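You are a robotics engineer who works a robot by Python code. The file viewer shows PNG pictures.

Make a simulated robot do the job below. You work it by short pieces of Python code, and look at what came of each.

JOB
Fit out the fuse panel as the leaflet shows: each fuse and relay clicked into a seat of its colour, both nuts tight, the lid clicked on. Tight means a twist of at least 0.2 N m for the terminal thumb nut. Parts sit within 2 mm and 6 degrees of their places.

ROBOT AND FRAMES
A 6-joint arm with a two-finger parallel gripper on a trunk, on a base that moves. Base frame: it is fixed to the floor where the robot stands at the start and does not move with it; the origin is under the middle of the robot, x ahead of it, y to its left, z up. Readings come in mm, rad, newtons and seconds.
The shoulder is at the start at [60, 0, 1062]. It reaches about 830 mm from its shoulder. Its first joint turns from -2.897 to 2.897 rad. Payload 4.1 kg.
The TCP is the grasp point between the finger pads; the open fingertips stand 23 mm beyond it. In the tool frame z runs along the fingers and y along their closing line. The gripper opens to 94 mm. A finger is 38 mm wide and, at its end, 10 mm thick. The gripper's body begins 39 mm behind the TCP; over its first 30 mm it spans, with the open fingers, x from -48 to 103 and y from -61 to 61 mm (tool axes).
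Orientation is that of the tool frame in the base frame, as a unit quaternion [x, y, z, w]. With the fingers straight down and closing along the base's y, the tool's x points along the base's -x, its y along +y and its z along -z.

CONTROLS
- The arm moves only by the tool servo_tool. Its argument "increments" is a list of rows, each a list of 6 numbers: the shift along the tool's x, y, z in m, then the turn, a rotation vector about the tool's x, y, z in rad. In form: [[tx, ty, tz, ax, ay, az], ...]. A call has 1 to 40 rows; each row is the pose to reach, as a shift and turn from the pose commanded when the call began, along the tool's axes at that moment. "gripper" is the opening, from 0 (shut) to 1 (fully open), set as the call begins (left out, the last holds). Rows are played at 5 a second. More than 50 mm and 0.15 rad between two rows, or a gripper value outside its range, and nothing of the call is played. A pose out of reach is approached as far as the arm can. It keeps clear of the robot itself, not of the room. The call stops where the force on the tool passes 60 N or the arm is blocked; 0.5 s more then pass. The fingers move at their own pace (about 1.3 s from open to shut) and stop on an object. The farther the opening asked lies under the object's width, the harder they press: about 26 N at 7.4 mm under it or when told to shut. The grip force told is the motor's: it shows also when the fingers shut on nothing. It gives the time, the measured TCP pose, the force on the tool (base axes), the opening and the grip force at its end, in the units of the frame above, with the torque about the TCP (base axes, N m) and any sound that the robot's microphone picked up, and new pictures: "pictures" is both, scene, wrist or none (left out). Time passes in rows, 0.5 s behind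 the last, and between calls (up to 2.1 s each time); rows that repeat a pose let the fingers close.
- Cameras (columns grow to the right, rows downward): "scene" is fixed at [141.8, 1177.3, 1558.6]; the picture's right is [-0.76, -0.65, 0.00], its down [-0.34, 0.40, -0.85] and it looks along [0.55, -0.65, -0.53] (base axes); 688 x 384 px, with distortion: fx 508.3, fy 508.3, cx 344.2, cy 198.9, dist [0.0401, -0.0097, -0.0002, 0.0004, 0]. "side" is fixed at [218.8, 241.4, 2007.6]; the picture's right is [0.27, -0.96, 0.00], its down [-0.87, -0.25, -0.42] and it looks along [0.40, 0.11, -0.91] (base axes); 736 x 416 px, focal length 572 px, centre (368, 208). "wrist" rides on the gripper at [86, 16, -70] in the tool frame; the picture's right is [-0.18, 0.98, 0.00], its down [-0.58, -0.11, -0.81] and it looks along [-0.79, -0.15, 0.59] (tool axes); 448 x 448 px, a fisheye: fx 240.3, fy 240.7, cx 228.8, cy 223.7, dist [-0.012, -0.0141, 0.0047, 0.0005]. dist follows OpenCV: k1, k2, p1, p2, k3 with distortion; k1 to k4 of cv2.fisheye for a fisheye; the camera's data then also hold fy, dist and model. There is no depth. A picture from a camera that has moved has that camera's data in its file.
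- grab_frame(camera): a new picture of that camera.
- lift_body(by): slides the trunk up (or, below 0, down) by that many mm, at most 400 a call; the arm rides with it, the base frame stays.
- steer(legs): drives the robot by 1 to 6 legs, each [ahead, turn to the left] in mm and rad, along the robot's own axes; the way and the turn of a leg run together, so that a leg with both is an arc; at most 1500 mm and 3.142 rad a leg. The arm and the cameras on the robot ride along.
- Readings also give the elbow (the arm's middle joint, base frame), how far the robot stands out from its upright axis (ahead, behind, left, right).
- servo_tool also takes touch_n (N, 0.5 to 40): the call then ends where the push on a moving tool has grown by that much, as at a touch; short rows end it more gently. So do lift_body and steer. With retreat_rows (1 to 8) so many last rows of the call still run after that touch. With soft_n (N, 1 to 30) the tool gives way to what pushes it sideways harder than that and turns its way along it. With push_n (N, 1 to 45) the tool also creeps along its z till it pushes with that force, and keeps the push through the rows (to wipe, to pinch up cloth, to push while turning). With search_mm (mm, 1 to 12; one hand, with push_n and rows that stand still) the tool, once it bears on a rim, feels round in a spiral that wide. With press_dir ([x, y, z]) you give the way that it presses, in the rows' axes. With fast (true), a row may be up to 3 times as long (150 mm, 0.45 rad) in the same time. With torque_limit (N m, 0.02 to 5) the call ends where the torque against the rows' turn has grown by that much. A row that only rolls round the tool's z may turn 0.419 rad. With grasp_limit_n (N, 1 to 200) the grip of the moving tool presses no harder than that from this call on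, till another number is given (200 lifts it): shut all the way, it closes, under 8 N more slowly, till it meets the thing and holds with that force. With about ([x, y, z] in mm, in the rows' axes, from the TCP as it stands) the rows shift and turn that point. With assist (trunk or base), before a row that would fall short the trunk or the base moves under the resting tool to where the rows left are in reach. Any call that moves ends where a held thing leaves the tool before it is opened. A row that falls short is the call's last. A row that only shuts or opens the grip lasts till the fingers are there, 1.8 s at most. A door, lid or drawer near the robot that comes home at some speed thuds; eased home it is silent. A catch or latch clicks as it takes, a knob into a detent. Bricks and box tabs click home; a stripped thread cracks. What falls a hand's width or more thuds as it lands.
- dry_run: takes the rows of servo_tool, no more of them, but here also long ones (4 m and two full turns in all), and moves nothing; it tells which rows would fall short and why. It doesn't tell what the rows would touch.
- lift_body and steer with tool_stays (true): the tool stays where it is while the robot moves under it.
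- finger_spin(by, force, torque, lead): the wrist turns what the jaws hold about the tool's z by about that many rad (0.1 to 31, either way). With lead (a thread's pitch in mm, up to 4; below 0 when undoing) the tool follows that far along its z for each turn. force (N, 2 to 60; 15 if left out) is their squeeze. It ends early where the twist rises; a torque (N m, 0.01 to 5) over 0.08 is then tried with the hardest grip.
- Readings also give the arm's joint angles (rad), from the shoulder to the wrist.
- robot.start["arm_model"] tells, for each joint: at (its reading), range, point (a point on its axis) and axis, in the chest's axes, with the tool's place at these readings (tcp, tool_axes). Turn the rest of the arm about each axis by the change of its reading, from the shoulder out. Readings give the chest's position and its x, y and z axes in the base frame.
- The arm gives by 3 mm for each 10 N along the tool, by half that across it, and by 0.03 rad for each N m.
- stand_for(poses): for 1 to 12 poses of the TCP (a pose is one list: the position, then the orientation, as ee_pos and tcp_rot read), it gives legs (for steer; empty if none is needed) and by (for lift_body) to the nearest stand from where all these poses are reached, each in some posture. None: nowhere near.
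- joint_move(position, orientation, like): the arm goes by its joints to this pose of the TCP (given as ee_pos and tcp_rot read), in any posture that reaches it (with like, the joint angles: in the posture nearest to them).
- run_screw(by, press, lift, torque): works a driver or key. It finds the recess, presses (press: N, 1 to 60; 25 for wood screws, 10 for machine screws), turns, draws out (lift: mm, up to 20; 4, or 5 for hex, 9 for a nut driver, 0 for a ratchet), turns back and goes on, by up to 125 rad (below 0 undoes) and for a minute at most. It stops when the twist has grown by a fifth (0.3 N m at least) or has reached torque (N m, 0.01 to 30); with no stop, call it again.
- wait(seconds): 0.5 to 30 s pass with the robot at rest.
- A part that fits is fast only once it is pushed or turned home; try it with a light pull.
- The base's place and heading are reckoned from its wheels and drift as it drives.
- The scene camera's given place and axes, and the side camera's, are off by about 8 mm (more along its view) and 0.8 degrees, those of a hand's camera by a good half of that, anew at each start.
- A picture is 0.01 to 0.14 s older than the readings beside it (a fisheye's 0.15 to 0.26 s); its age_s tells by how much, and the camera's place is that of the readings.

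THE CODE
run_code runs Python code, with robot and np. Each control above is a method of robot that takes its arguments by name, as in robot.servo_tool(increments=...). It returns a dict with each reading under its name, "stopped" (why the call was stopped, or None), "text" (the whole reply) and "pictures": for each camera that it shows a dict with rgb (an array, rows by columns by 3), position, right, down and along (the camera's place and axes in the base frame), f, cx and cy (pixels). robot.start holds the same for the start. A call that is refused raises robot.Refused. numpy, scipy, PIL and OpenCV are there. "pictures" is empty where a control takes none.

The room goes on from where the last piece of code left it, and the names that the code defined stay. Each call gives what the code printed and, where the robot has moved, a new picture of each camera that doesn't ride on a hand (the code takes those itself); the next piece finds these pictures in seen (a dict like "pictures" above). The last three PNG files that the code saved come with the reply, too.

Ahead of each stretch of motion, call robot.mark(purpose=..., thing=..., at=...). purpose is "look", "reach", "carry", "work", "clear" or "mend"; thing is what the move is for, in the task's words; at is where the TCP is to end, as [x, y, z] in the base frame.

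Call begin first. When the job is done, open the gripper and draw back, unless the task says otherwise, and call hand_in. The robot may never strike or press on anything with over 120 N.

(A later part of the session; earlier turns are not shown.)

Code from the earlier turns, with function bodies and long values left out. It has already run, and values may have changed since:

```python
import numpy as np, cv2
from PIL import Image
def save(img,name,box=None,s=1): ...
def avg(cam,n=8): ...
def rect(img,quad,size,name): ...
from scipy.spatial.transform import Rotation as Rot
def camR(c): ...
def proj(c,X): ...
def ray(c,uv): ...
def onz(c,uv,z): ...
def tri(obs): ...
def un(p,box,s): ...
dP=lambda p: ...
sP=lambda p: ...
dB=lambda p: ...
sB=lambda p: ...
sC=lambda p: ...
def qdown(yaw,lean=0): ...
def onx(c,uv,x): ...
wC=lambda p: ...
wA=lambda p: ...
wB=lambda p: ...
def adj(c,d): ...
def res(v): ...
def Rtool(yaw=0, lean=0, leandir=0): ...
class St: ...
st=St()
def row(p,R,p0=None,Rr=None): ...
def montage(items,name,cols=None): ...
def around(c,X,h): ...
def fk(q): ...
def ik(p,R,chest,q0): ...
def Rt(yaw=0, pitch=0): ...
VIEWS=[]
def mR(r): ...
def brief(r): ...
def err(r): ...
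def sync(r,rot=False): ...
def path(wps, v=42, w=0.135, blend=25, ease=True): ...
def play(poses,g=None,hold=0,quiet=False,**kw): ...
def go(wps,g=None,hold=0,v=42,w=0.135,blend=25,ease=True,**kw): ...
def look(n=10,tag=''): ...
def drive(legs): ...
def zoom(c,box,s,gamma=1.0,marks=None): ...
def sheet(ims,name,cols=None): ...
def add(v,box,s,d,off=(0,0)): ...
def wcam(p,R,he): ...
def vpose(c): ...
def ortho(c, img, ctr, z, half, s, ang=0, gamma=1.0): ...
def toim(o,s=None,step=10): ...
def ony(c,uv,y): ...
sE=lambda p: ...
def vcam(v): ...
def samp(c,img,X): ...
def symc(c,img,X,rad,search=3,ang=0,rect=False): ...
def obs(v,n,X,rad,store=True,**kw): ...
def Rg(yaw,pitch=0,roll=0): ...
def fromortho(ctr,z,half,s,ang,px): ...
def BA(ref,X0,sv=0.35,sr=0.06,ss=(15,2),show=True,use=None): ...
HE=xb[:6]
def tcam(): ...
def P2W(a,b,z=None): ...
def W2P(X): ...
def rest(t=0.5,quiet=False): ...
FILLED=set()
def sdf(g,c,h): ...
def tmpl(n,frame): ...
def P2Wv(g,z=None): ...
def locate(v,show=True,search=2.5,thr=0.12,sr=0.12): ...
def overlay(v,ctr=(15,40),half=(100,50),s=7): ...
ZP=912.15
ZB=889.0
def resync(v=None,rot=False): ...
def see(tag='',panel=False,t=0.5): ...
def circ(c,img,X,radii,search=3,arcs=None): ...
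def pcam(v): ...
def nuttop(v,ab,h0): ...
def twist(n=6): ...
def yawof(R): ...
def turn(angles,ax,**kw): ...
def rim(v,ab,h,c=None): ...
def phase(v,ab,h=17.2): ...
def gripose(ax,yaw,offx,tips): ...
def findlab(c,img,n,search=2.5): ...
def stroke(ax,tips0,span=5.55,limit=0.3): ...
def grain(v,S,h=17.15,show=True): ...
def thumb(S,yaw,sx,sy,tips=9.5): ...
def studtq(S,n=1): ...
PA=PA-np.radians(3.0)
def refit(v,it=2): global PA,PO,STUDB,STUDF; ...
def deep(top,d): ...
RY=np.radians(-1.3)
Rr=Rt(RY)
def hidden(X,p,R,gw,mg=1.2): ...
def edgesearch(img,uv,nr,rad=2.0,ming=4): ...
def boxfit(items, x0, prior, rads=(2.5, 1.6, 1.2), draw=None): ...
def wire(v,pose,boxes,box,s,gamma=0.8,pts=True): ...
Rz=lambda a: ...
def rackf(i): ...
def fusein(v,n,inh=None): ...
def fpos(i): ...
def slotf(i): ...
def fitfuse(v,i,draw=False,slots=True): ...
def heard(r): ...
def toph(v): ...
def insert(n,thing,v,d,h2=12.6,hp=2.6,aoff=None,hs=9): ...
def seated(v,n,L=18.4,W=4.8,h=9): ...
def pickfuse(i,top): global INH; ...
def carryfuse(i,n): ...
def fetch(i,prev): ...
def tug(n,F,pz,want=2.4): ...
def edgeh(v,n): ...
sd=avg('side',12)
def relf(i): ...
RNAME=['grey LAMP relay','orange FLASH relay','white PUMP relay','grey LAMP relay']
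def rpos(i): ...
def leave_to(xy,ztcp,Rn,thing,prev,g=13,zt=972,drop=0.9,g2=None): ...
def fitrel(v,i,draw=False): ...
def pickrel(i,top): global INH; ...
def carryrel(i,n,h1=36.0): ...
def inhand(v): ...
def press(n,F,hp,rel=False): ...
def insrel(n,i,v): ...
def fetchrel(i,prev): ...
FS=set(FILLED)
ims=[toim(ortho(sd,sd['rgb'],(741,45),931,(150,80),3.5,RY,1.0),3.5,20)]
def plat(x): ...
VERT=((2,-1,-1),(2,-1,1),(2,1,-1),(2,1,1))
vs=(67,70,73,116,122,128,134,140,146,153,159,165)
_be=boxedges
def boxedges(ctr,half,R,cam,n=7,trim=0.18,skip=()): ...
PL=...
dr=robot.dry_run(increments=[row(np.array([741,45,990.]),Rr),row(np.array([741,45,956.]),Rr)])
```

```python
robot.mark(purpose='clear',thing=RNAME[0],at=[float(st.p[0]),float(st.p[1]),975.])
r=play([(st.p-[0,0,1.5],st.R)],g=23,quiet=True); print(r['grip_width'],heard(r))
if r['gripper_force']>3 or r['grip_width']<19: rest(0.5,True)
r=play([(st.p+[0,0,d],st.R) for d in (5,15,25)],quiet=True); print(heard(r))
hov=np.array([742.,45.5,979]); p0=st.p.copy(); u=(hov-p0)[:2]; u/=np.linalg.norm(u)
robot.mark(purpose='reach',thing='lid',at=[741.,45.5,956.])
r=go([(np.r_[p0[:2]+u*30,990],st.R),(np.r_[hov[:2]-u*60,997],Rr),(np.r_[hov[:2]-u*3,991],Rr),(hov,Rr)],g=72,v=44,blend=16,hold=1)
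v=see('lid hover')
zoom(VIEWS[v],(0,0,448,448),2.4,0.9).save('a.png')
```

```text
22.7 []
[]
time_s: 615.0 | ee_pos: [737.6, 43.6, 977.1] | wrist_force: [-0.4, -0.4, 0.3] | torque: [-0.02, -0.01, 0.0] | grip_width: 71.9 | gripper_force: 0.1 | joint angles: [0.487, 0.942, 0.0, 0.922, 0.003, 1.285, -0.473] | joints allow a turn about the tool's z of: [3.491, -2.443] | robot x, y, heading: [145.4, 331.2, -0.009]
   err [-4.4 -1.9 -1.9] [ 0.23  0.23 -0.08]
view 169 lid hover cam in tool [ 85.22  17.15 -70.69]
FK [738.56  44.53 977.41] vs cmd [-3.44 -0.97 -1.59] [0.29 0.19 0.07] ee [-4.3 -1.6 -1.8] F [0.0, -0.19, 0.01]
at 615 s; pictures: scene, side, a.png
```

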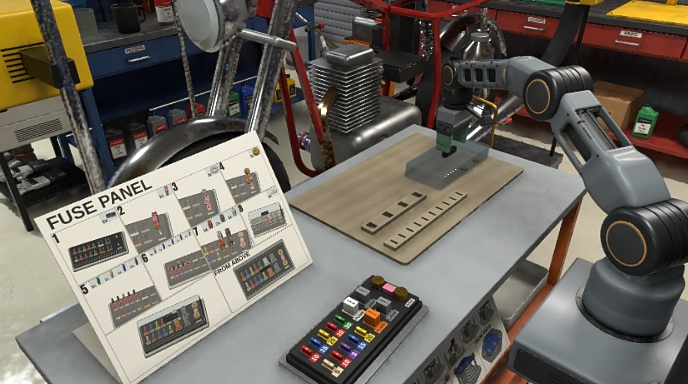

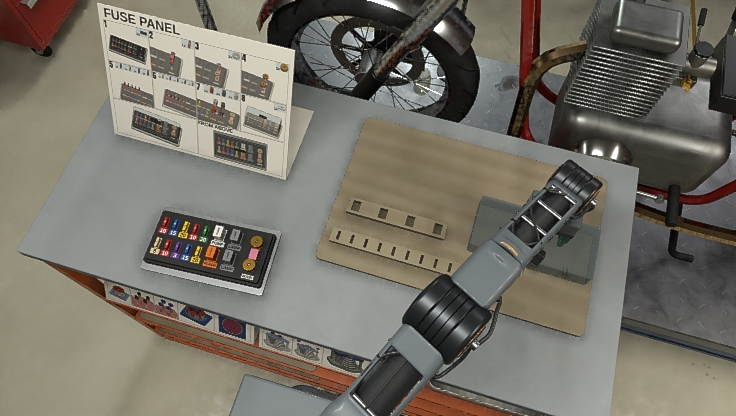

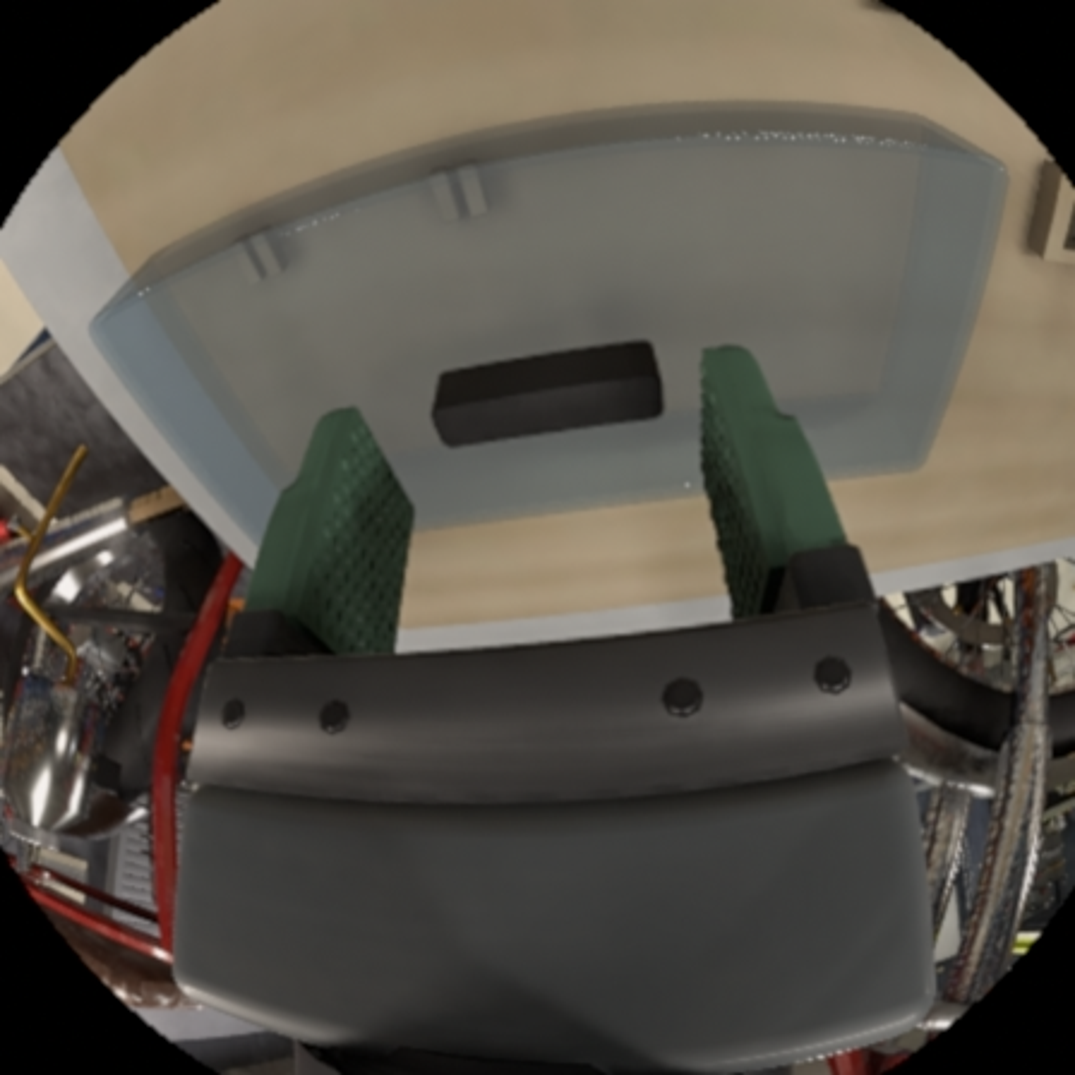

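```python
def wire(v,pose,boxes,box,s,gamma=0.8):
    c=wcam(*pose,HE); im=np.array(zoom(VIEWS[v],box,s,gamma)); f=lambda uv:np.round((((uv-np.array(box[:2])+.5)*s-.5)*16)).astype(np.int32)
    for ctr,half,Rb in boxes:
        Q,T=_be(ctr,half,Rb,c['position'],n=2,trim=0)
        for i in range(0,len(Q),2):
            U=f(proj(c,ctr+(np.linspace(Q[i],Q[i+1],25)*half)@Rb.T)); cv2.polylines(im,[U.reshape(-1,1,2)],False,(0,255,255),1,cv2.LINE_AA,4)
    return Image.fromarray(im)
# x: cx,cy,yaw,La,Lb,H,zbot,ha,hb,hh
def lidb(x): return np.array([x[0],x[1],x[6]+x[5]/2]),np.array([x[3],x[4],x[5]])/2,Rz(np.radians(x[2]))
def lidh(x): return np.array([x[0],x[1],x[6]+x[5]+x[9]/2]),np.array([x[7],x[8],x[9]])/2,Rz(np.radians(x[2]))
v=169; ps=vpose(VIEWS[v])
x0=np.array([741,45,-1.4,113.5,247.5,42,ZB,14,55,12])
LD=boxfit([(v,ps,lidb,VERT),(v,ps,lidh,VERT)],x0,np.array([4,4,1.5,2,2,2,.5,2,3,2]),rads=(5,4,3,2,1.5)); print(LD,boxfit.sd,boxfit.rms,boxfit.n)
wire(v,ps,[lidb(LD),lidh(LD)],(20,20,440,260),3,0.8).save('a.png')
```

```text
[741.29  45.81  -1.68 115.85 250.02  39.57 889.23  13.31  55.53  14.95] [0.37 0.08 0.03 0.52 1.03 0.31 0.56 0.15 0.25 0.13] 0.29473106466076754 168
at 615 s; pictures: a.png
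```

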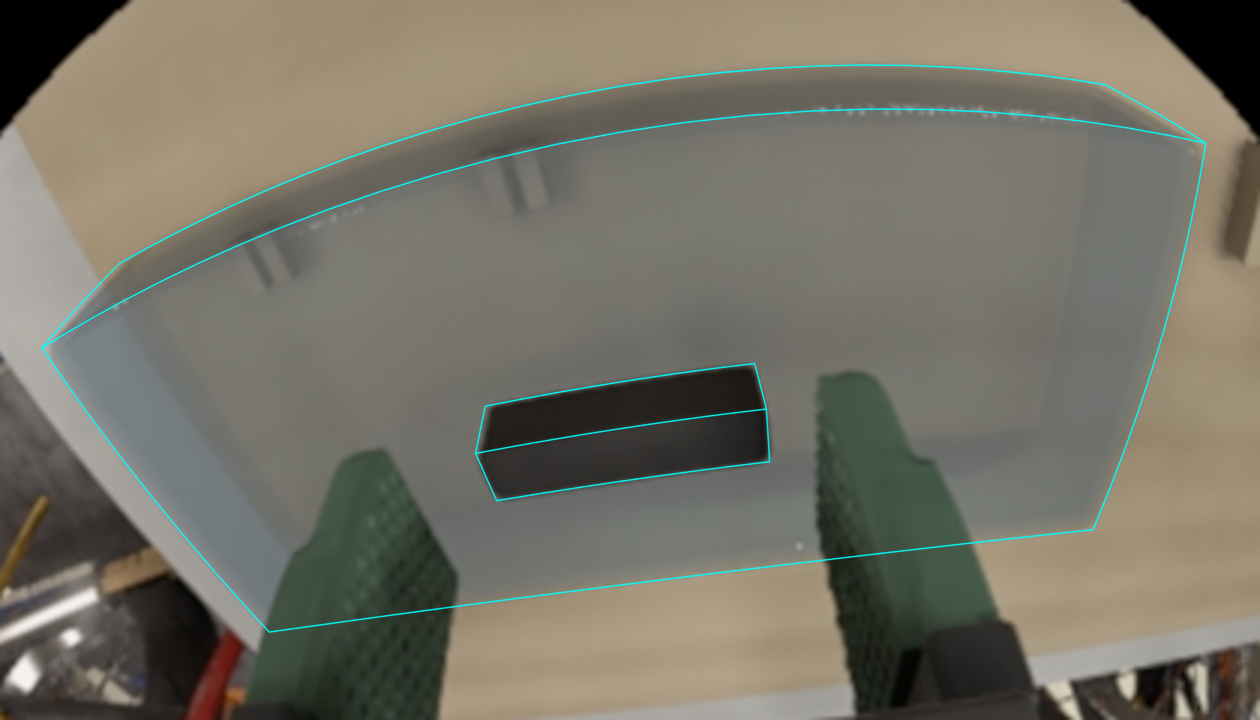

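```python
Rl=Rt(np.radians(LD[2])); p=vpose(VIEWS[-1])[0]; st.p=0.7*p+0.3*st.p
tg=np.array([LD[0],LD[1]+0.3,LD[6]+LD[5]+3.2+23])
play([(np.r_[st.p[:2]+0.6*(tg[:2]-st.p[:2]),st.p[2]-3],Rl),(np.r_[tg[:2],tg[2]+13],Rl),(np.r_[tg[:2],tg[2]+6],Rl),(np.r_[tg[:2],tg[2]+1.5],Rl),(tg,Rl)],hold=1,quiet=True,g=64)
v=see('lid straddle'); ps=vpose(VIEWS[v])
x=boxfit([(v,ps,lidb,VERT),(v,ps,lidh,VERT)],LD,np.array([2,2,.5,.5,.5,.5,1,.3,.3,.3]),rads=(3,2,1.5)); print(x,boxfit.rms,boxfit.n)
t=ps[1].T@(np.array([x[0],x[1],x[6]+x[5]])-ps[0]); print('lid top centre in tool',t,'yaw diff',x[2]-np.degrees(yawof(ps[1])))
assert abs(t[0])<2 and abs(t[1]+0.3)<1.6 and 23.5<t[2]<28.5
st.p=0.6*ps[0]+0.4*st.p
r=play([(st.p,st.R)],g=0)
c=look(n=8,tag='lid grip'); v=len(VIEWS)-1
wire(v,vpose(VIEWS[v]),[lidb(x),lidh(x)],(0,20,448,280),2.8,0.8).save('a.png')
```

```text
view 170 lid straddle cam in tool [ 86.53  15.73 -70.79]
FK [741.63  46.31 953.71] vs cmd [ 0.34  0.2  -1.29] [ 0.29  0.2  -0.07] ee [-0.39 -0.81 -2.  ] F [-0.11, 0.16, 0.08]
[740.47  44.59  -1.67 114.54 250.21  39.43 890.09  13.08  58.19  14.88] 0.270963264092386 164
lid top centre in tool [ 1.02 -1.88 24.19] yaw diff 0.07925528586473285
time_s: 618.8 | ee_pos: [740.9, 45.2, 953.0] | wrist_force: [0.3, 0.1, -0.1] | mean force: [0.03, -0.13, 0.04] | torque: [-0.03, 0.03, 0.02] | grip_width: 55.5 | gripper_force: 25.7 | joint angles: [0.482, 0.974, 0.0, 0.934, 0.003, 1.239, -0.459] | joints allow a turn about the tool's z of: [3.316, -2.443] | robot x, y, heading: [145.4, 331.2, -0.009]
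   err [-0.59 -1.03 -1.23] [ 0.23  0.23 -0.15]
view 171 lid grip cam in tool [ 86.53  15.83 -70.79]
at 619 s; pictures: scene, side, a.png
```

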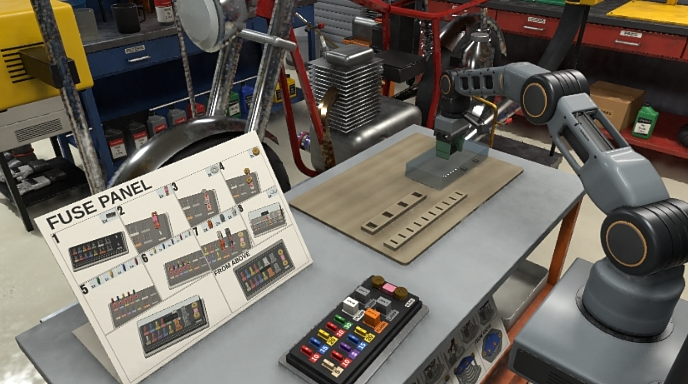

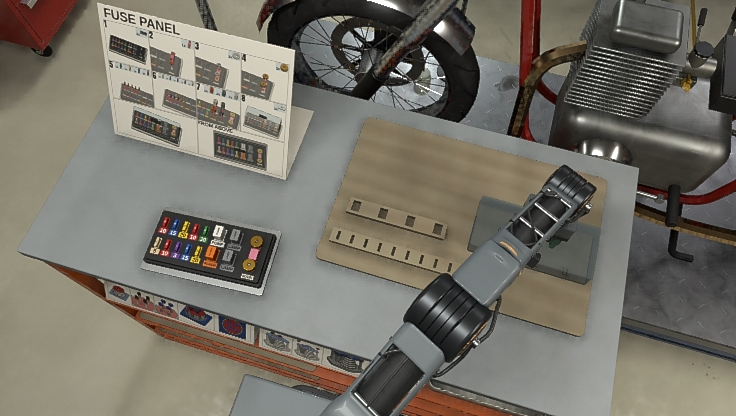

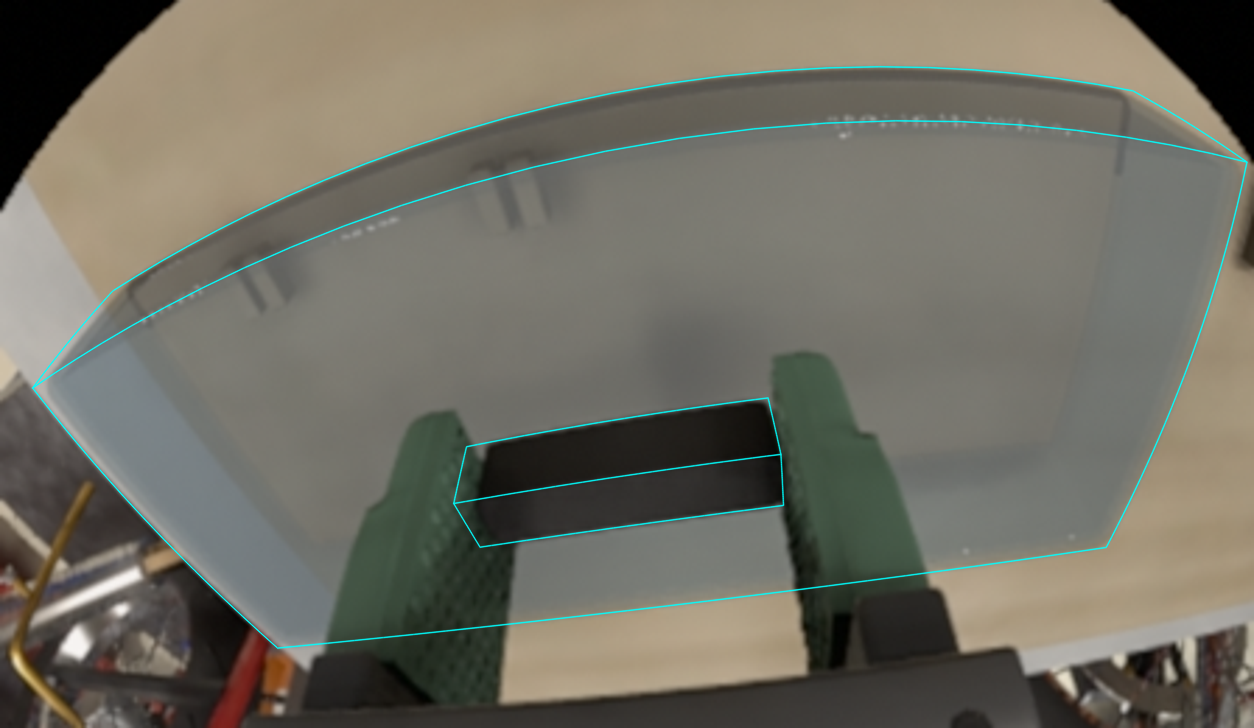

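```python
Fx=np.diag([-1.,1,-1])
def lidt(x):
    # in the tool frame: x = cx,cy,ztop,rx,ry,rz(deg),La,Lb,H
    R=Rot.from_rotvec(np.radians(x[3:6])).as_matrix()@Fx; top=np.array(x[:3])
    return top-R[:,2]*x[8]/2,np.array([x[6],x[7],x[8]])/2,R
def lidth(x):
    c,h,R=lidt(x); return np.array(x[:3])+R[:,2]*7.45,np.array([13.2,55.7,14.9])/2,R
I3=(np.zeros(3),np.eye(3)); ENDS=((0,-1,-1),(0,-1,1),(0,1,-1),(0,1,1))
def lidhand(v,x0,pr):
    x=boxfit([(v,I3,lidt,VERT),(v,I3,lidth,VERT+ENDS)],x0,np.array(pr),rads=(3,2,1.5)); print('lid in hand',x,round(boxfit.rms,2),boxfit.n); return x
LH=lidhand(171,[0.4,-0.3,24.8,0,0,0,115.5,250,39.6],[1,.3,1,.3,.3,.5,1,1,1])
Rp=Rt(PA); ctr=P2W(PL[0],PL[1]); zb=LH[2]+LH[8]
q=ctr[:2]-(Rp@[LH[0],LH[1],0])[:2]+Rz(PA)[:2,:2]@[-0.8,-0.3]
robot.mark(purpose='carry',thing='lid',at=[float(q[0]),float(q[1]),float(ZP-10+zb)])
p0=st.p.copy(); ps=[(p0+[0,0,d],st.R) for d in (2,7,16)]; st.p=ps[-1][0].copy(); hov=np.r_[q,ZP+zb+14]; u=(hov-p0)[:2]; u/=np.linalg.norm(u)
ps+=path([(np.r_[p0[:2]+u*3,998],st.R),(np.r_[p0[:2]+u*110,1018],st.R),(np.r_[q-u*200,1024],Rp),(np.r_[q,1024],Rp),(hov,Rp)],v=36,blend=18); st.p=p0
print(len(ps),min(p[2]-zb for p,R in ps if 380<p[1]<q[1]-8))
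r=play(ps); assert not r['stopped'] and r['grip_width']>54
r=play([(hov-[0,0,z],Rp) for z in (2.5,5,7.5)],touch_n=4)
v=see('lid near',True)
zoom(VIEWS[v],(0,0,448,300),2.8,0.8).save('a.png')
```

```text
lid in hand [  0.5   -1.56  24.61   0.35  -0.06  -0.03 115.29 251.53  38.4 ] 0.21 148
25 959.3963271639382
time_s: 624.2 | ee_pos: [543.4, 685.4, 990.3] | wrist_force: [-0.1, -0.4, -1.6] | torque: [0.03, 0.0, 0.01] | grip_width: 55.5 | gripper_force: 25.3 | joint angles: [-0.813, 0.517, 0.0, 1.613, 0.005, 1.014, 0.752] | joints allow a turn about the tool's z of: [2.269, -3.665] | robot x, y, heading: [145.4, 331.2, -0.009]
   err [ 1.81 -0.56  1.13] [ 0.11  0.23 -0.2 ]
time_s: 625.2 | ee_pos: [544.1, 685.7, 983.9] | wrist_force: [-0.8, 0.3, -2.0] | torque: [-0.01, -0.03, 0.01] | grip_width: 55.5 | gripper_force: 26.5 | joint angles: [-0.813, 0.529, 0.0, 1.614, 0.005, 0.998, 0.752] | joints allow a turn about the tool's z of: [2.269, -3.665] | robot x, y, heading: [145.4, 331.2, -0.009]
   err [ 2.51 -0.26  2.23] [ 0.11  0.23 -0.2 ]
view 172 lid near cam in tool [ 85.81  17.12 -69.93]
view 172 n 8 rms px 0.14 vs FK [-0.42 -0.43 -0.54] [ 0.03 -0.24  0.11] pos [544.38 686.03 984.26] vs cmd [2.79 0.07 2.6 ] [ 0.23 -0.09 -0.11]
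at 626 s; pictures: scene, side, a.png
```

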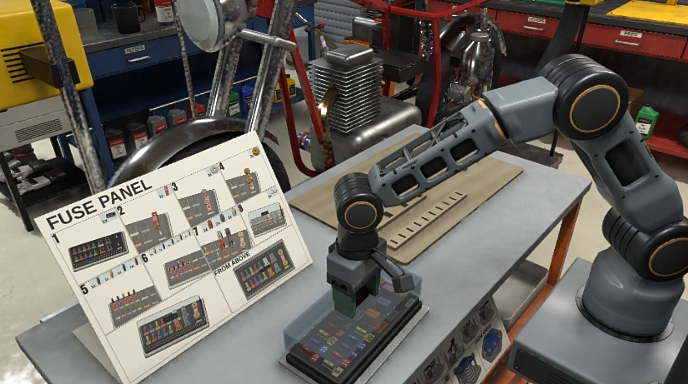

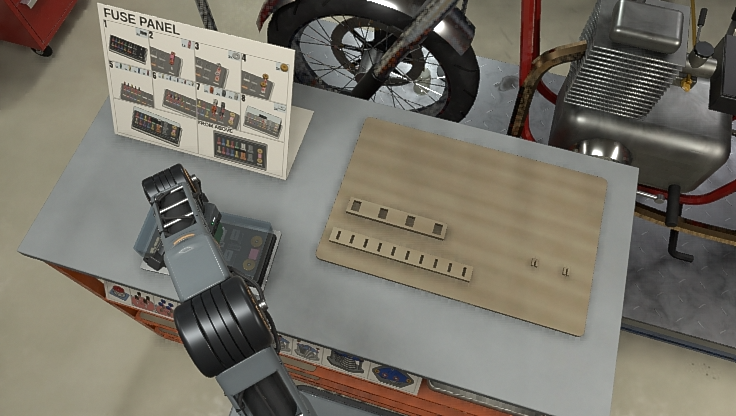

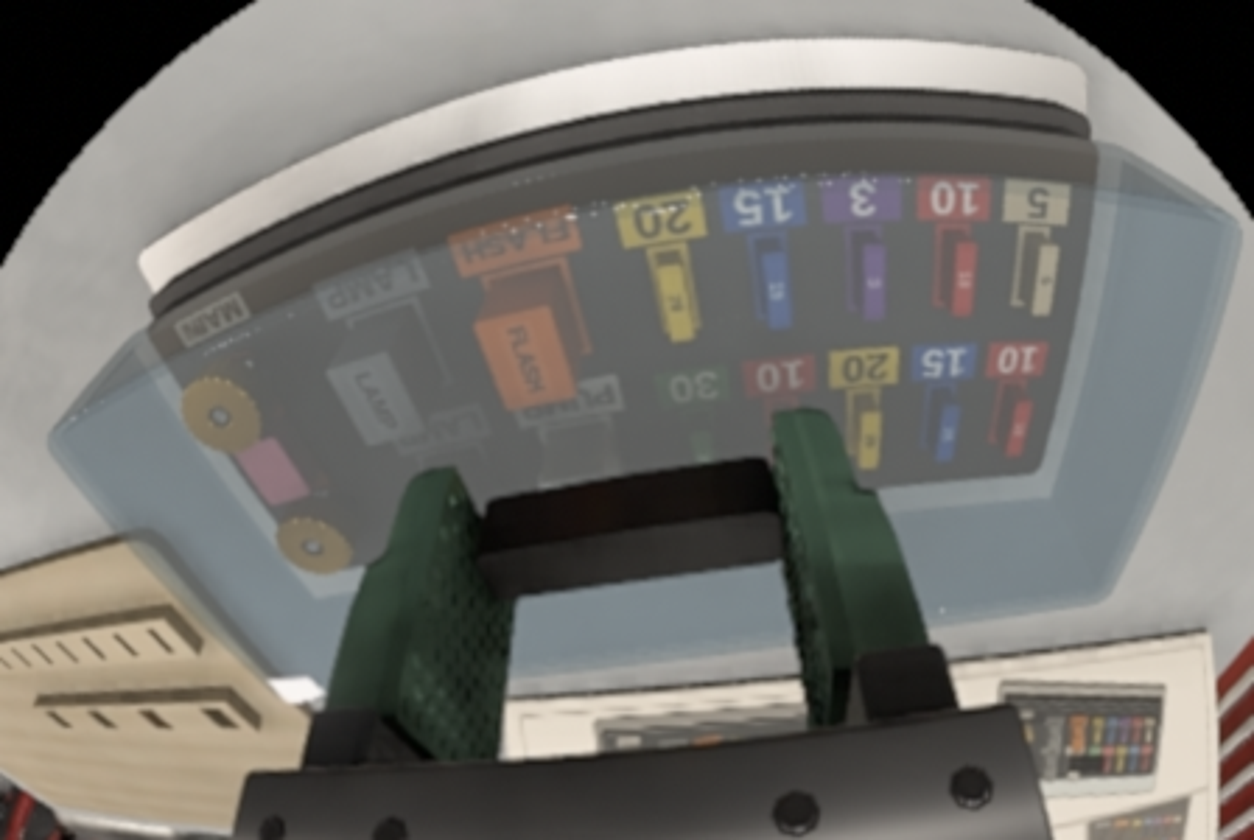

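```python
v=172
L2=lidhand(v,[0.5,-0.3,24.8,0,0,0,115.5,250,39.3],[1,1,1,.3,.3,.5,1,1,1])
def lidoff(v,L):
    p,R=VIEWS[v]['pose']; c,h,Rb=lidt(L); bot=p+R@(c-Rb[:,2]*h[2]); Rw=R@Rb; rv=np.degrees(Rot.from_matrix(Rz(PA+np.radians(PL[4])).T@Rw).as_rotvec())
    d=W2P(bot)-PL[:2]; print('lid vs step',d,'rim h',round(bot[2]-ZP,2),'rot',rv); return d,bot[2]-ZP,rv
lidoff(v,L2); lidoff(v,LH)
a=wire(v,I3,[lidt(L2),lidth(L2)],(0,80,130,260),6,0.9); b=wire(v,I3,[lidt(L2),lidth(L2)],(318,40,448,220),6,0.9); sheet([a,b],'a.png')
# rectified views of the two lid ends at the height of the lid top
c=pcam(v); p,R=VIEWS[v]['pose']
zt=p[2]-L2[2]; o1=ortho(c,VIEWS[v]['rgb'],p,zt,(140,70),4.5,yawof(R),1.0); toim(o1,4.5,5).save('b.png')
```

```text
lid in hand [  0.02  -0.06  25.16   0.37  -0.12   0.01 115.99 249.77  40.16] 0.3 155
lid vs step [2.67 1.11] rim h 6.79 rot [-0.15 -0.22 -0.07]
lid vs step [ 2.14 -0.38] rim h 9.09 rot [-0.13 -0.16 -0.03]
at 626 s; pictures: a.png, b.png
```

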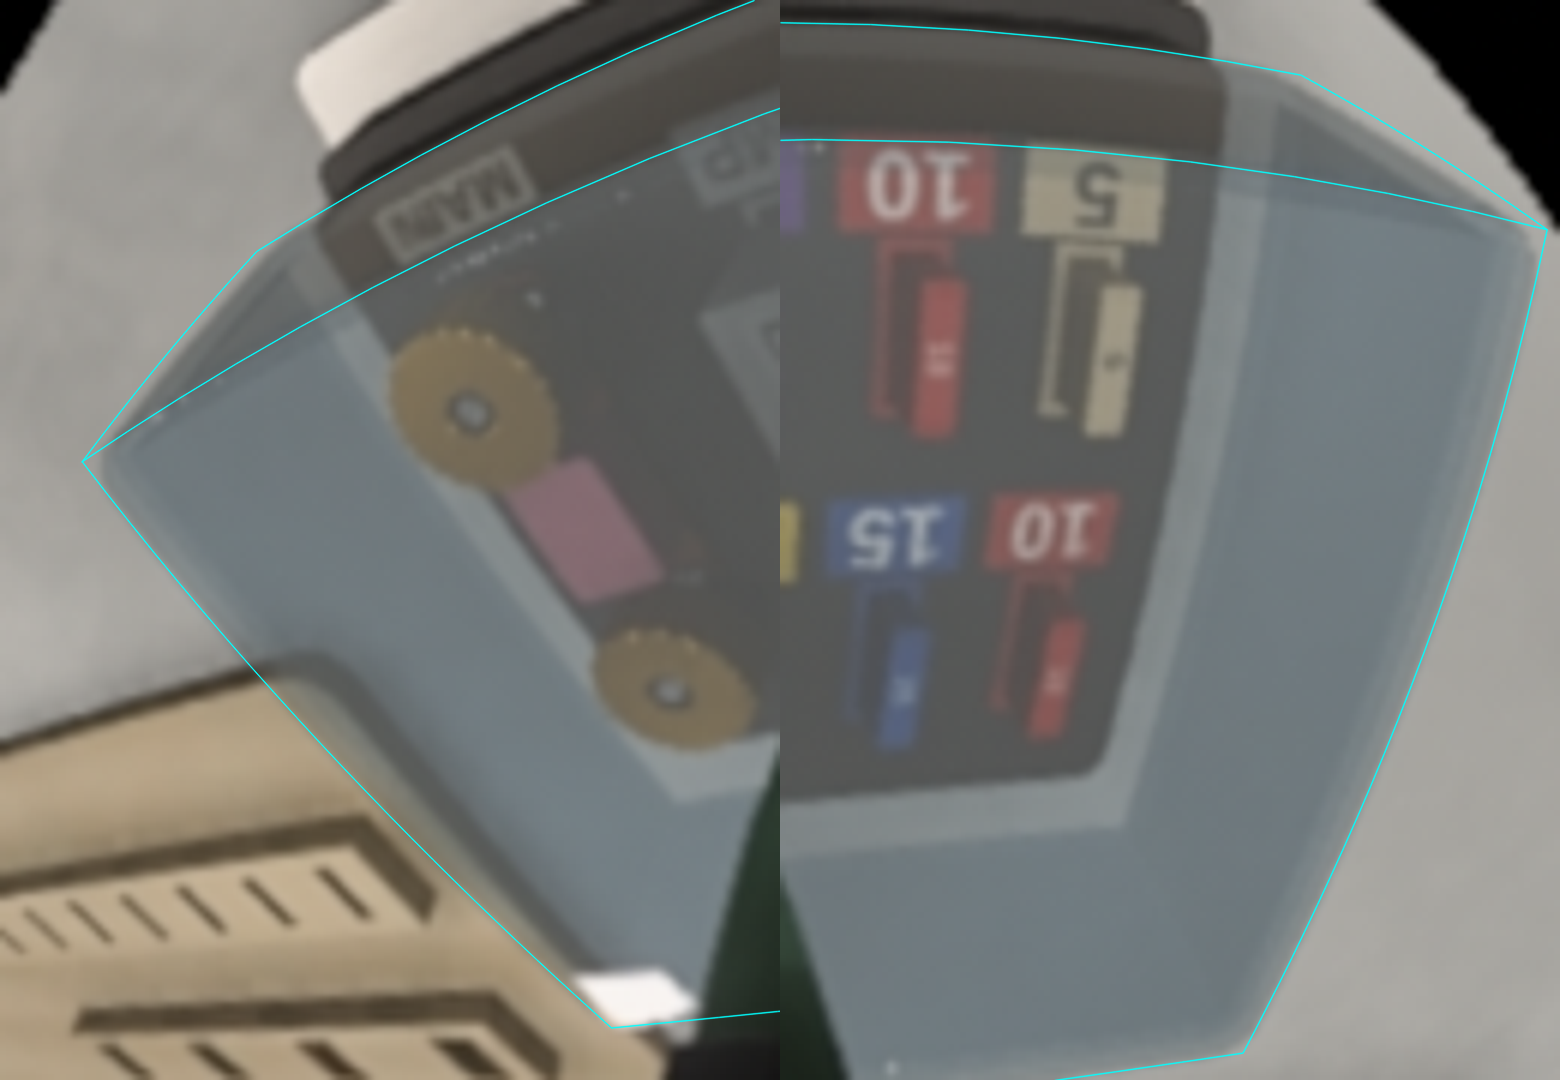

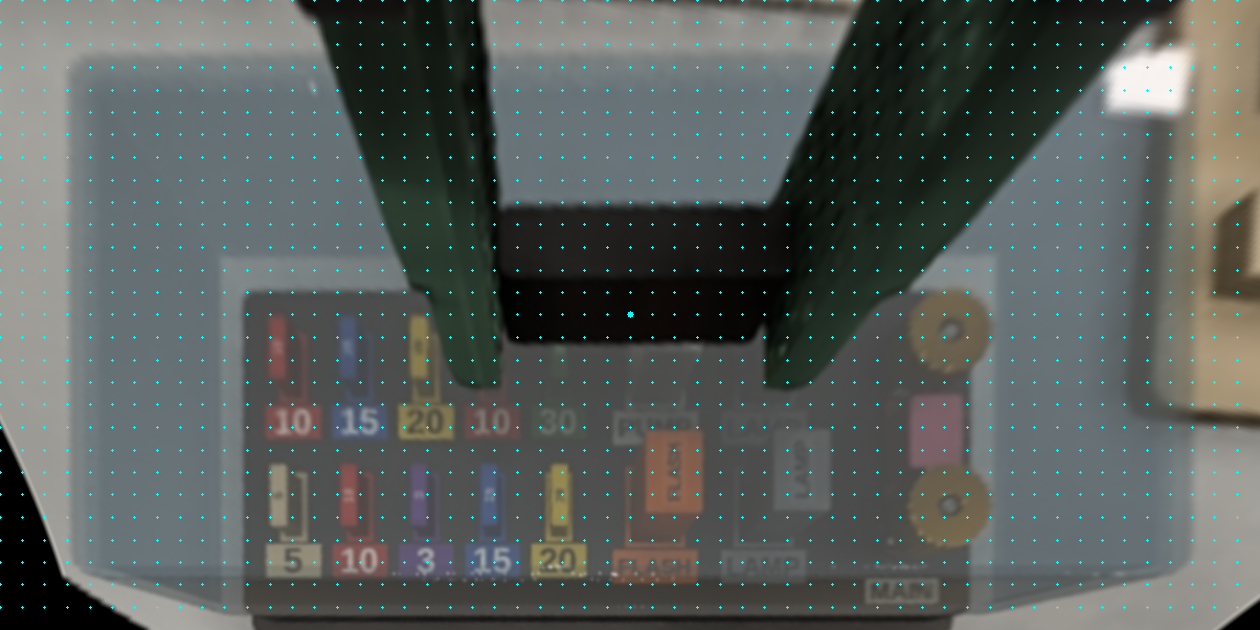

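```python
FLAT=VERT+((0,-1,-1),(0,1,-1),(1,-1,-1),(1,1,-1))
def low(x): return np.r_[P2W(x[0],x[1])[:2],ZP-x[4]-6],np.array([x[2],x[3],12])/2,Rz(PA)
LW=boxfit([(k,VIEWS[k]['pose'],low,FLAT+((1,1,1),)) for k in (67,70,73,116,122,165,172)],[17.5,52,116,250,10],np.array([.2,.2,2,2,1]),rads=(2,1.5,1.2)); print('lower step',LW,boxfit.rms,boxfit.n)
for zr in (64.0,65.3):
    def rimf(x):
        R=Rot.from_rotvec(np.radians([0.37,-0.1,x[4]])).as_matrix()@Fx; return np.array([x[0],x[1],zr]),np.array([x[2],x[3],0.01])/2,R
    gw=VIEWS[172]['gw']; VIEWS[172]['gw']=gw
    x=boxfit([(172,I3,rimf,FLAT)],[0,-0.3,110,244,0],np.array([2,2,3,3,.5]),rads=(2.5,1.8,1.3)); print(zr,x,boxfit.rms,boxfit.n)
c=tcam(); X=np.array([[xx,yy,65.3] for xx in np.arange(64,44,-0.1) for yy in (60,80,100)]); I=samp(c,VIEWS[172]['rgb'],X).reshape(200,3,3).mean((1,2))
print(np.c_[np.arange(64,44,-0.5),I[::5]].T)
wire(172,I3,[rimf(x)],(20,20,440,240),3,0.9).save('a.png')
```

```text
lower step [ 17.48  51.98 116.79 251.68  11.34] 0.34059715248011024 375
64.0 [  0.37  -0.26 108.71 241.77  -0.03] 0.30861389600967826 94
65.3 [ -0.48  -0.46 109.78 244.15  -0.03] 0.2800459237089089 93
[[ 64.    63.5   63.    62.5   62.    61.5   61.    60.5   60.    59.5   59.    58.5   58.    57.5   57.    56.5   56.    55.5   55.    54.5   54.    53.5
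   53.    52.5   52.    51.5   51.    50.5   50.    49.5   49.    48.5   48.    47.5   47.    46.5   46.    45.5   45.    44.5 ]
 [ 52.18  59.76  61.55  60.85  59.96  59.19  58.67  53.29  42.4   31.39  27.3   35.6   54.9   73.32  77.69  77.84  76.8   76.26  74.68  70.91  67.64  66.12
   65.84  65.79  65.21  64.66  64.39  64.21  63.92  63.63  63.37  63.17  62.24  61.7   63.9   71.37  83.68  96.25 106.55 110.98]]
at 626 s; pictures: a.png
```

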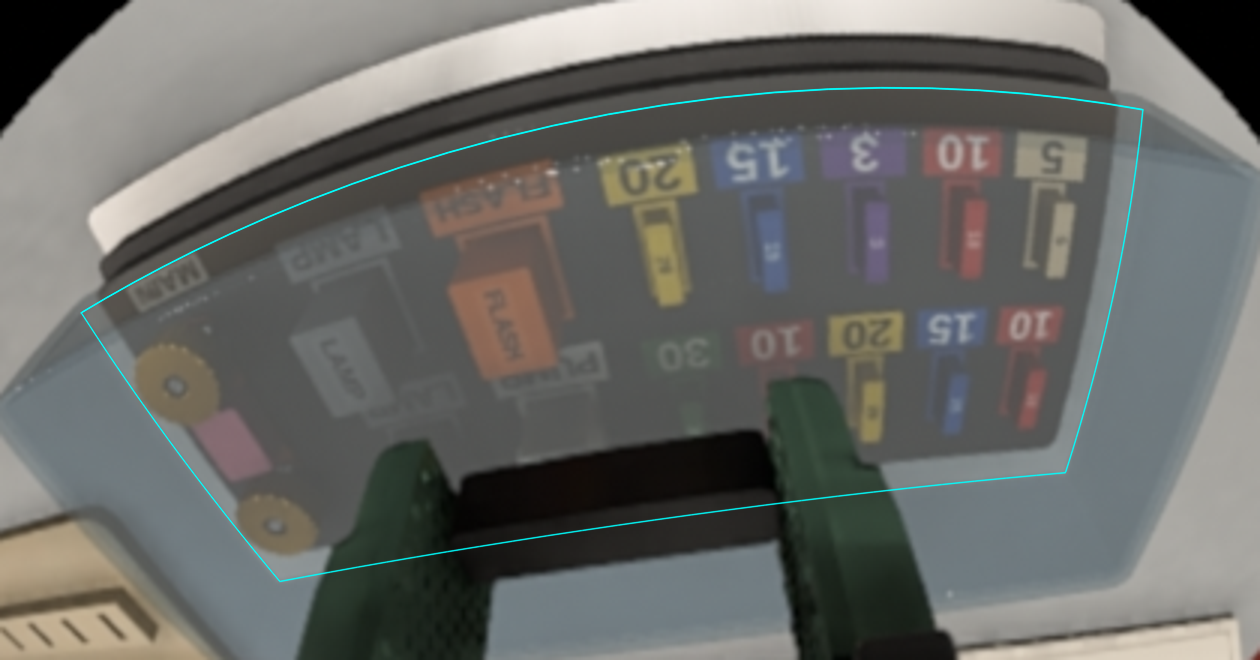

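```python
LR=np.array([-0.15,-0.35,64.9])
def rimoff(v):
    p,R=VIEWS[v]['pose']; bot=p+R@LR; d=W2P(bot)-PL[:2]; rv=np.degrees(Rot.from_matrix(Rp.T@R).as_rotvec()); rw=np.degrees(Rot.from_matrix(R@Rp.T).as_rotvec())
    print('rim vs step',d,'h',round(bot[2]-ZP,2),'rot',rw); return d,bot[2]-ZP,rw
d,h,rw=rimoff(172); resync(); R2=Rz(PA)[:2,:2]; p0=st.p.copy(); q=p0[:2]-R2@d*0.9
robot.mark(purpose='carry',thing='lid',at=[float(q[0]),float(q[1]),float(ZP-10+LR[2])])
r=play([(np.r_[0.5*(q+p0[:2]),p0[2]-1],Rp),(np.r_[q,p0[2]-2.5],Rp),(np.r_[q,p0[2]-4],Rp),(np.r_[q,p0[2]-h+2.2],Rp)],touch_n=3)
v=see('lid near2',True); d,h,rw=rimoff(v)
```

```text
rim vs step [2.75 1.08] h 7.21 rot [ 0.23 -0.09 -0.11]
time_s: 626.8 | ee_pos: [540.4, 684.0, 978.6] | wrist_force: [-0.3, -0.6, -2.1] | torque: [-0.04, -0.02, 0.0] | grip_width: 55.5 | gripper_force: 25.8 | joint angles: [-0.815, 0.527, 0.0, 1.634, 0.005, 0.979, 0.754] | joints allow a turn about the tool's z of: [2.269, -3.665] | robot x, y, heading: [145.4, 331.2, -0.009]
   err [-1.56 -0.92 -0.65] [-0.    0.11 -0.2 ]
view 173 lid near2 cam in tool [ 84.95  16.8  -70.53]
view 173 n 11 rms px 0.15 vs FK [ 0.39 -0.33 -0.77] [ 0.1  -0.13  0.11] pos [542.09 684.3  978.99] vs cmd [ 0.12 -0.63 -0.26] [ 0.25  0.06 -0.11]
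rim vs step [ 0.2  -0.49] h 1.94 rot [ 0.25  0.06 -0.11]
at 627 s; pictures: scene, side
```

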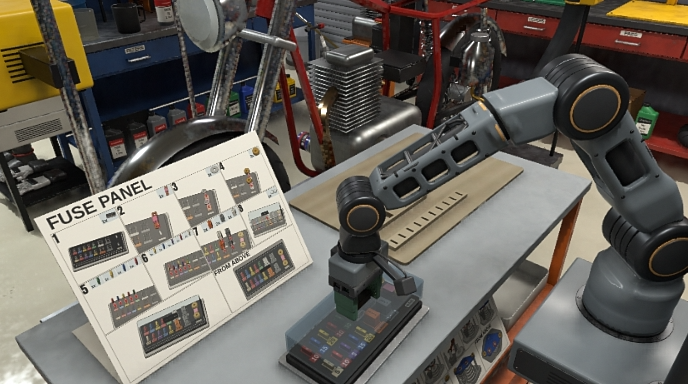

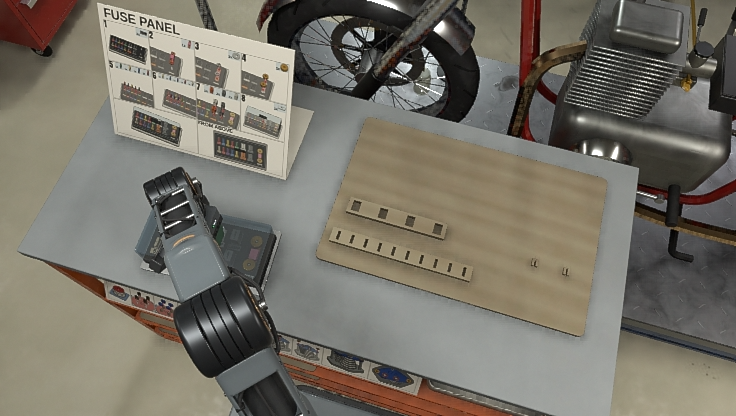

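```python
resync(); p0=st.p.copy(); q=p0[:2]-R2@d*0.9
robot.mark(purpose='work',thing='lid',at=[float(q[0]),float(q[1]),float(ZP-10+LR[2])])
r=play([(np.r_[q,p0[2]-z],Rp) for z in (0.5,1.6,3.2,5,6.8,8.6,10.4)],touch_n=8)
v=see('lid in',True); d,h,rw=rimoff(v); print(st.last['mean force'],st.last['torque'])
zoom(VIEWS[v],(0,0,448,300),2.8,0.8).save('a.png')
```

```text
time_s: 629.2 | ee_pos: [541.7, 684.0, 968.7] | wrist_force: [1.4, -0.5, -1.8] | torque: [-0.01, -0.06, 0.01] | grip_width: 55.5 | gripper_force: 26.0 | joint angles: [-0.817, 0.543, 0.0, 1.642, 0.002, 0.955, 0.757] | joints allow a turn about the tool's z of: [2.269, -3.665] | robot x, y, heading: [145.4, 331.2, -0.009]
   err [-0.19 -0.73  0.11] [-0.    0.11 -0.32]
view 174 lid in cam in tool [ 86.3   17.11 -70.67]
view 174 n 11 rms px 0.07 vs FK [ 0.14 -0.42 -0.79] [-0.01 -0.1   0.12] pos [541.69 685.03 968.77] vs cmd [-0.2   0.3   0.18] [ 0.15 -0.06 -0.1 ]
rim vs step [-0.03  0.14] h -8.28 rot [ 0.15 -0.06 -0.1 ]
[1.06, -0.36, -2.39] [-0.04, -0.04, -0.02]
at 630 s; pictures: scene, side, a.png
```

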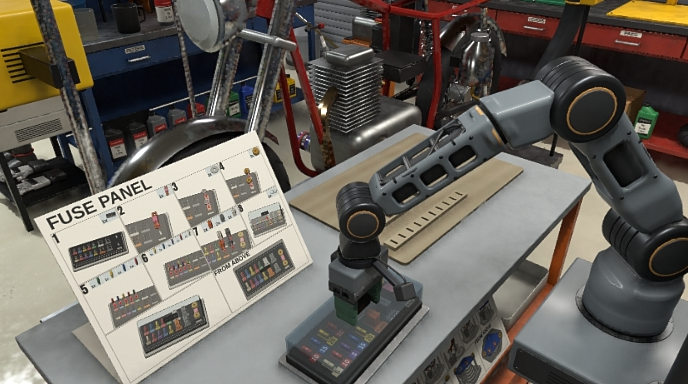

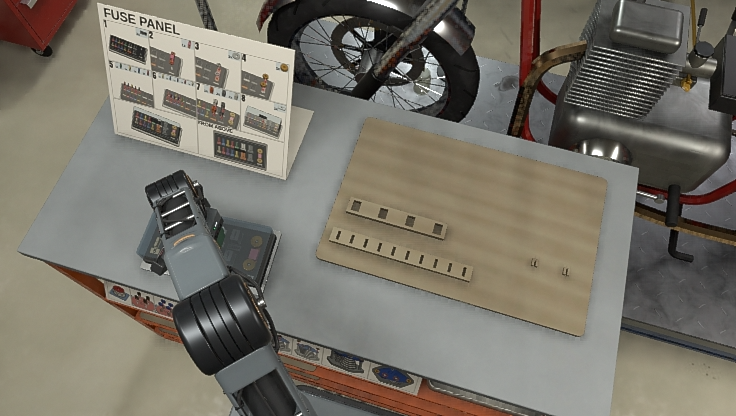

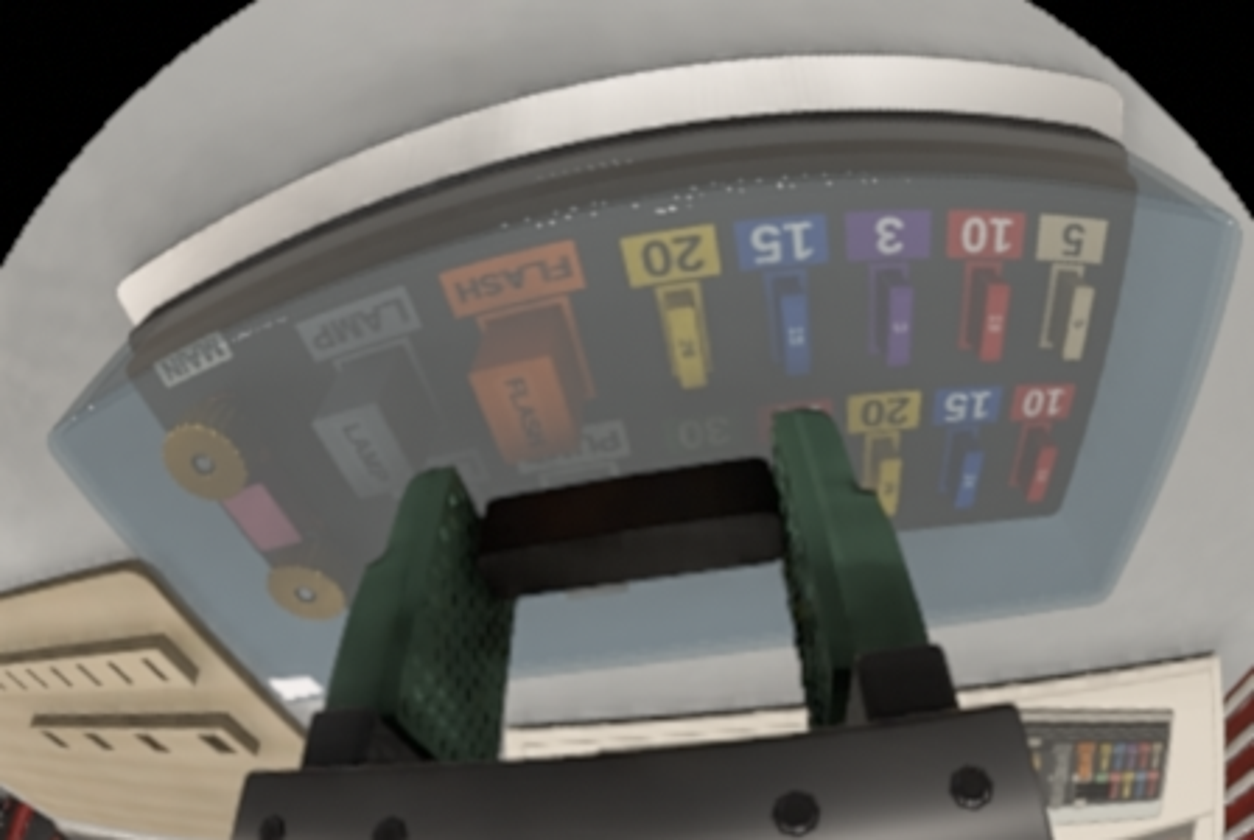

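```python
p0=st.p.copy()
r=play([(p0+[0.2,-0.1,-z],Rp) for z in (2,4.5,7.5,10.5,12.5)],hold=2); print(heard(r))
c=look(n=5,tag='lid pressed'); v=len(VIEWS)-1; locate(v); rimoff(v)
L3=lidhand(v,L2,[1,1,1,.3,.3,.5,.05,.05,.05]); lidoff(v,L3)
zoom(VIEWS[v],(0,0,448,300),2.8,0.8).save('a.png')
```

```text
time_s: 631.2 | ee_pos: [541.7, 685.3, 967.6] | wrist_force: [-1.8, -1.4, 21.9] | mean force: [-1.01, -2.24, 21.63] | torque: [-0.17, 0.15, -0.02] | grip_width: 55.5 | gripper_force: 26.4 | joint angles: [-0.815, 0.553, 0.0, 1.637, 0.005, 0.951, 0.754] | joints allow a turn about the tool's z of: [2.269, -3.665] | robot x, y, heading: [145.4, 331.2, -0.009]
   err [-0.39  0.67 11.51] [ 0.34  0.12 -0.32]
[]
view 175 lid pressed cam in tool [ 85.81  15.02 -69.05]
view 175 n 11 rms px 0.09 vs FK [-1.13 -0.92  0.85] [ 0.1  -0.16  0.12] pos [541.94 685.12 966.99] vs cmd [-0.14  0.49 10.9 ] [ 0.28 -0.01 -0.11]
rim vs step [0.18 0.37] h -10.06 rot [ 0.28 -0.01 -0.11]
lid in hand [  0.06  -0.33  25.11   0.28   0.03  -0.01 116.01 249.76  40.2 ] 0.38 148
lid vs step [-0.05  0.2 ] rim h -10.46 rot [-0.    0.   -0.06]
at 631 s; pictures: scene, side, a.png
```

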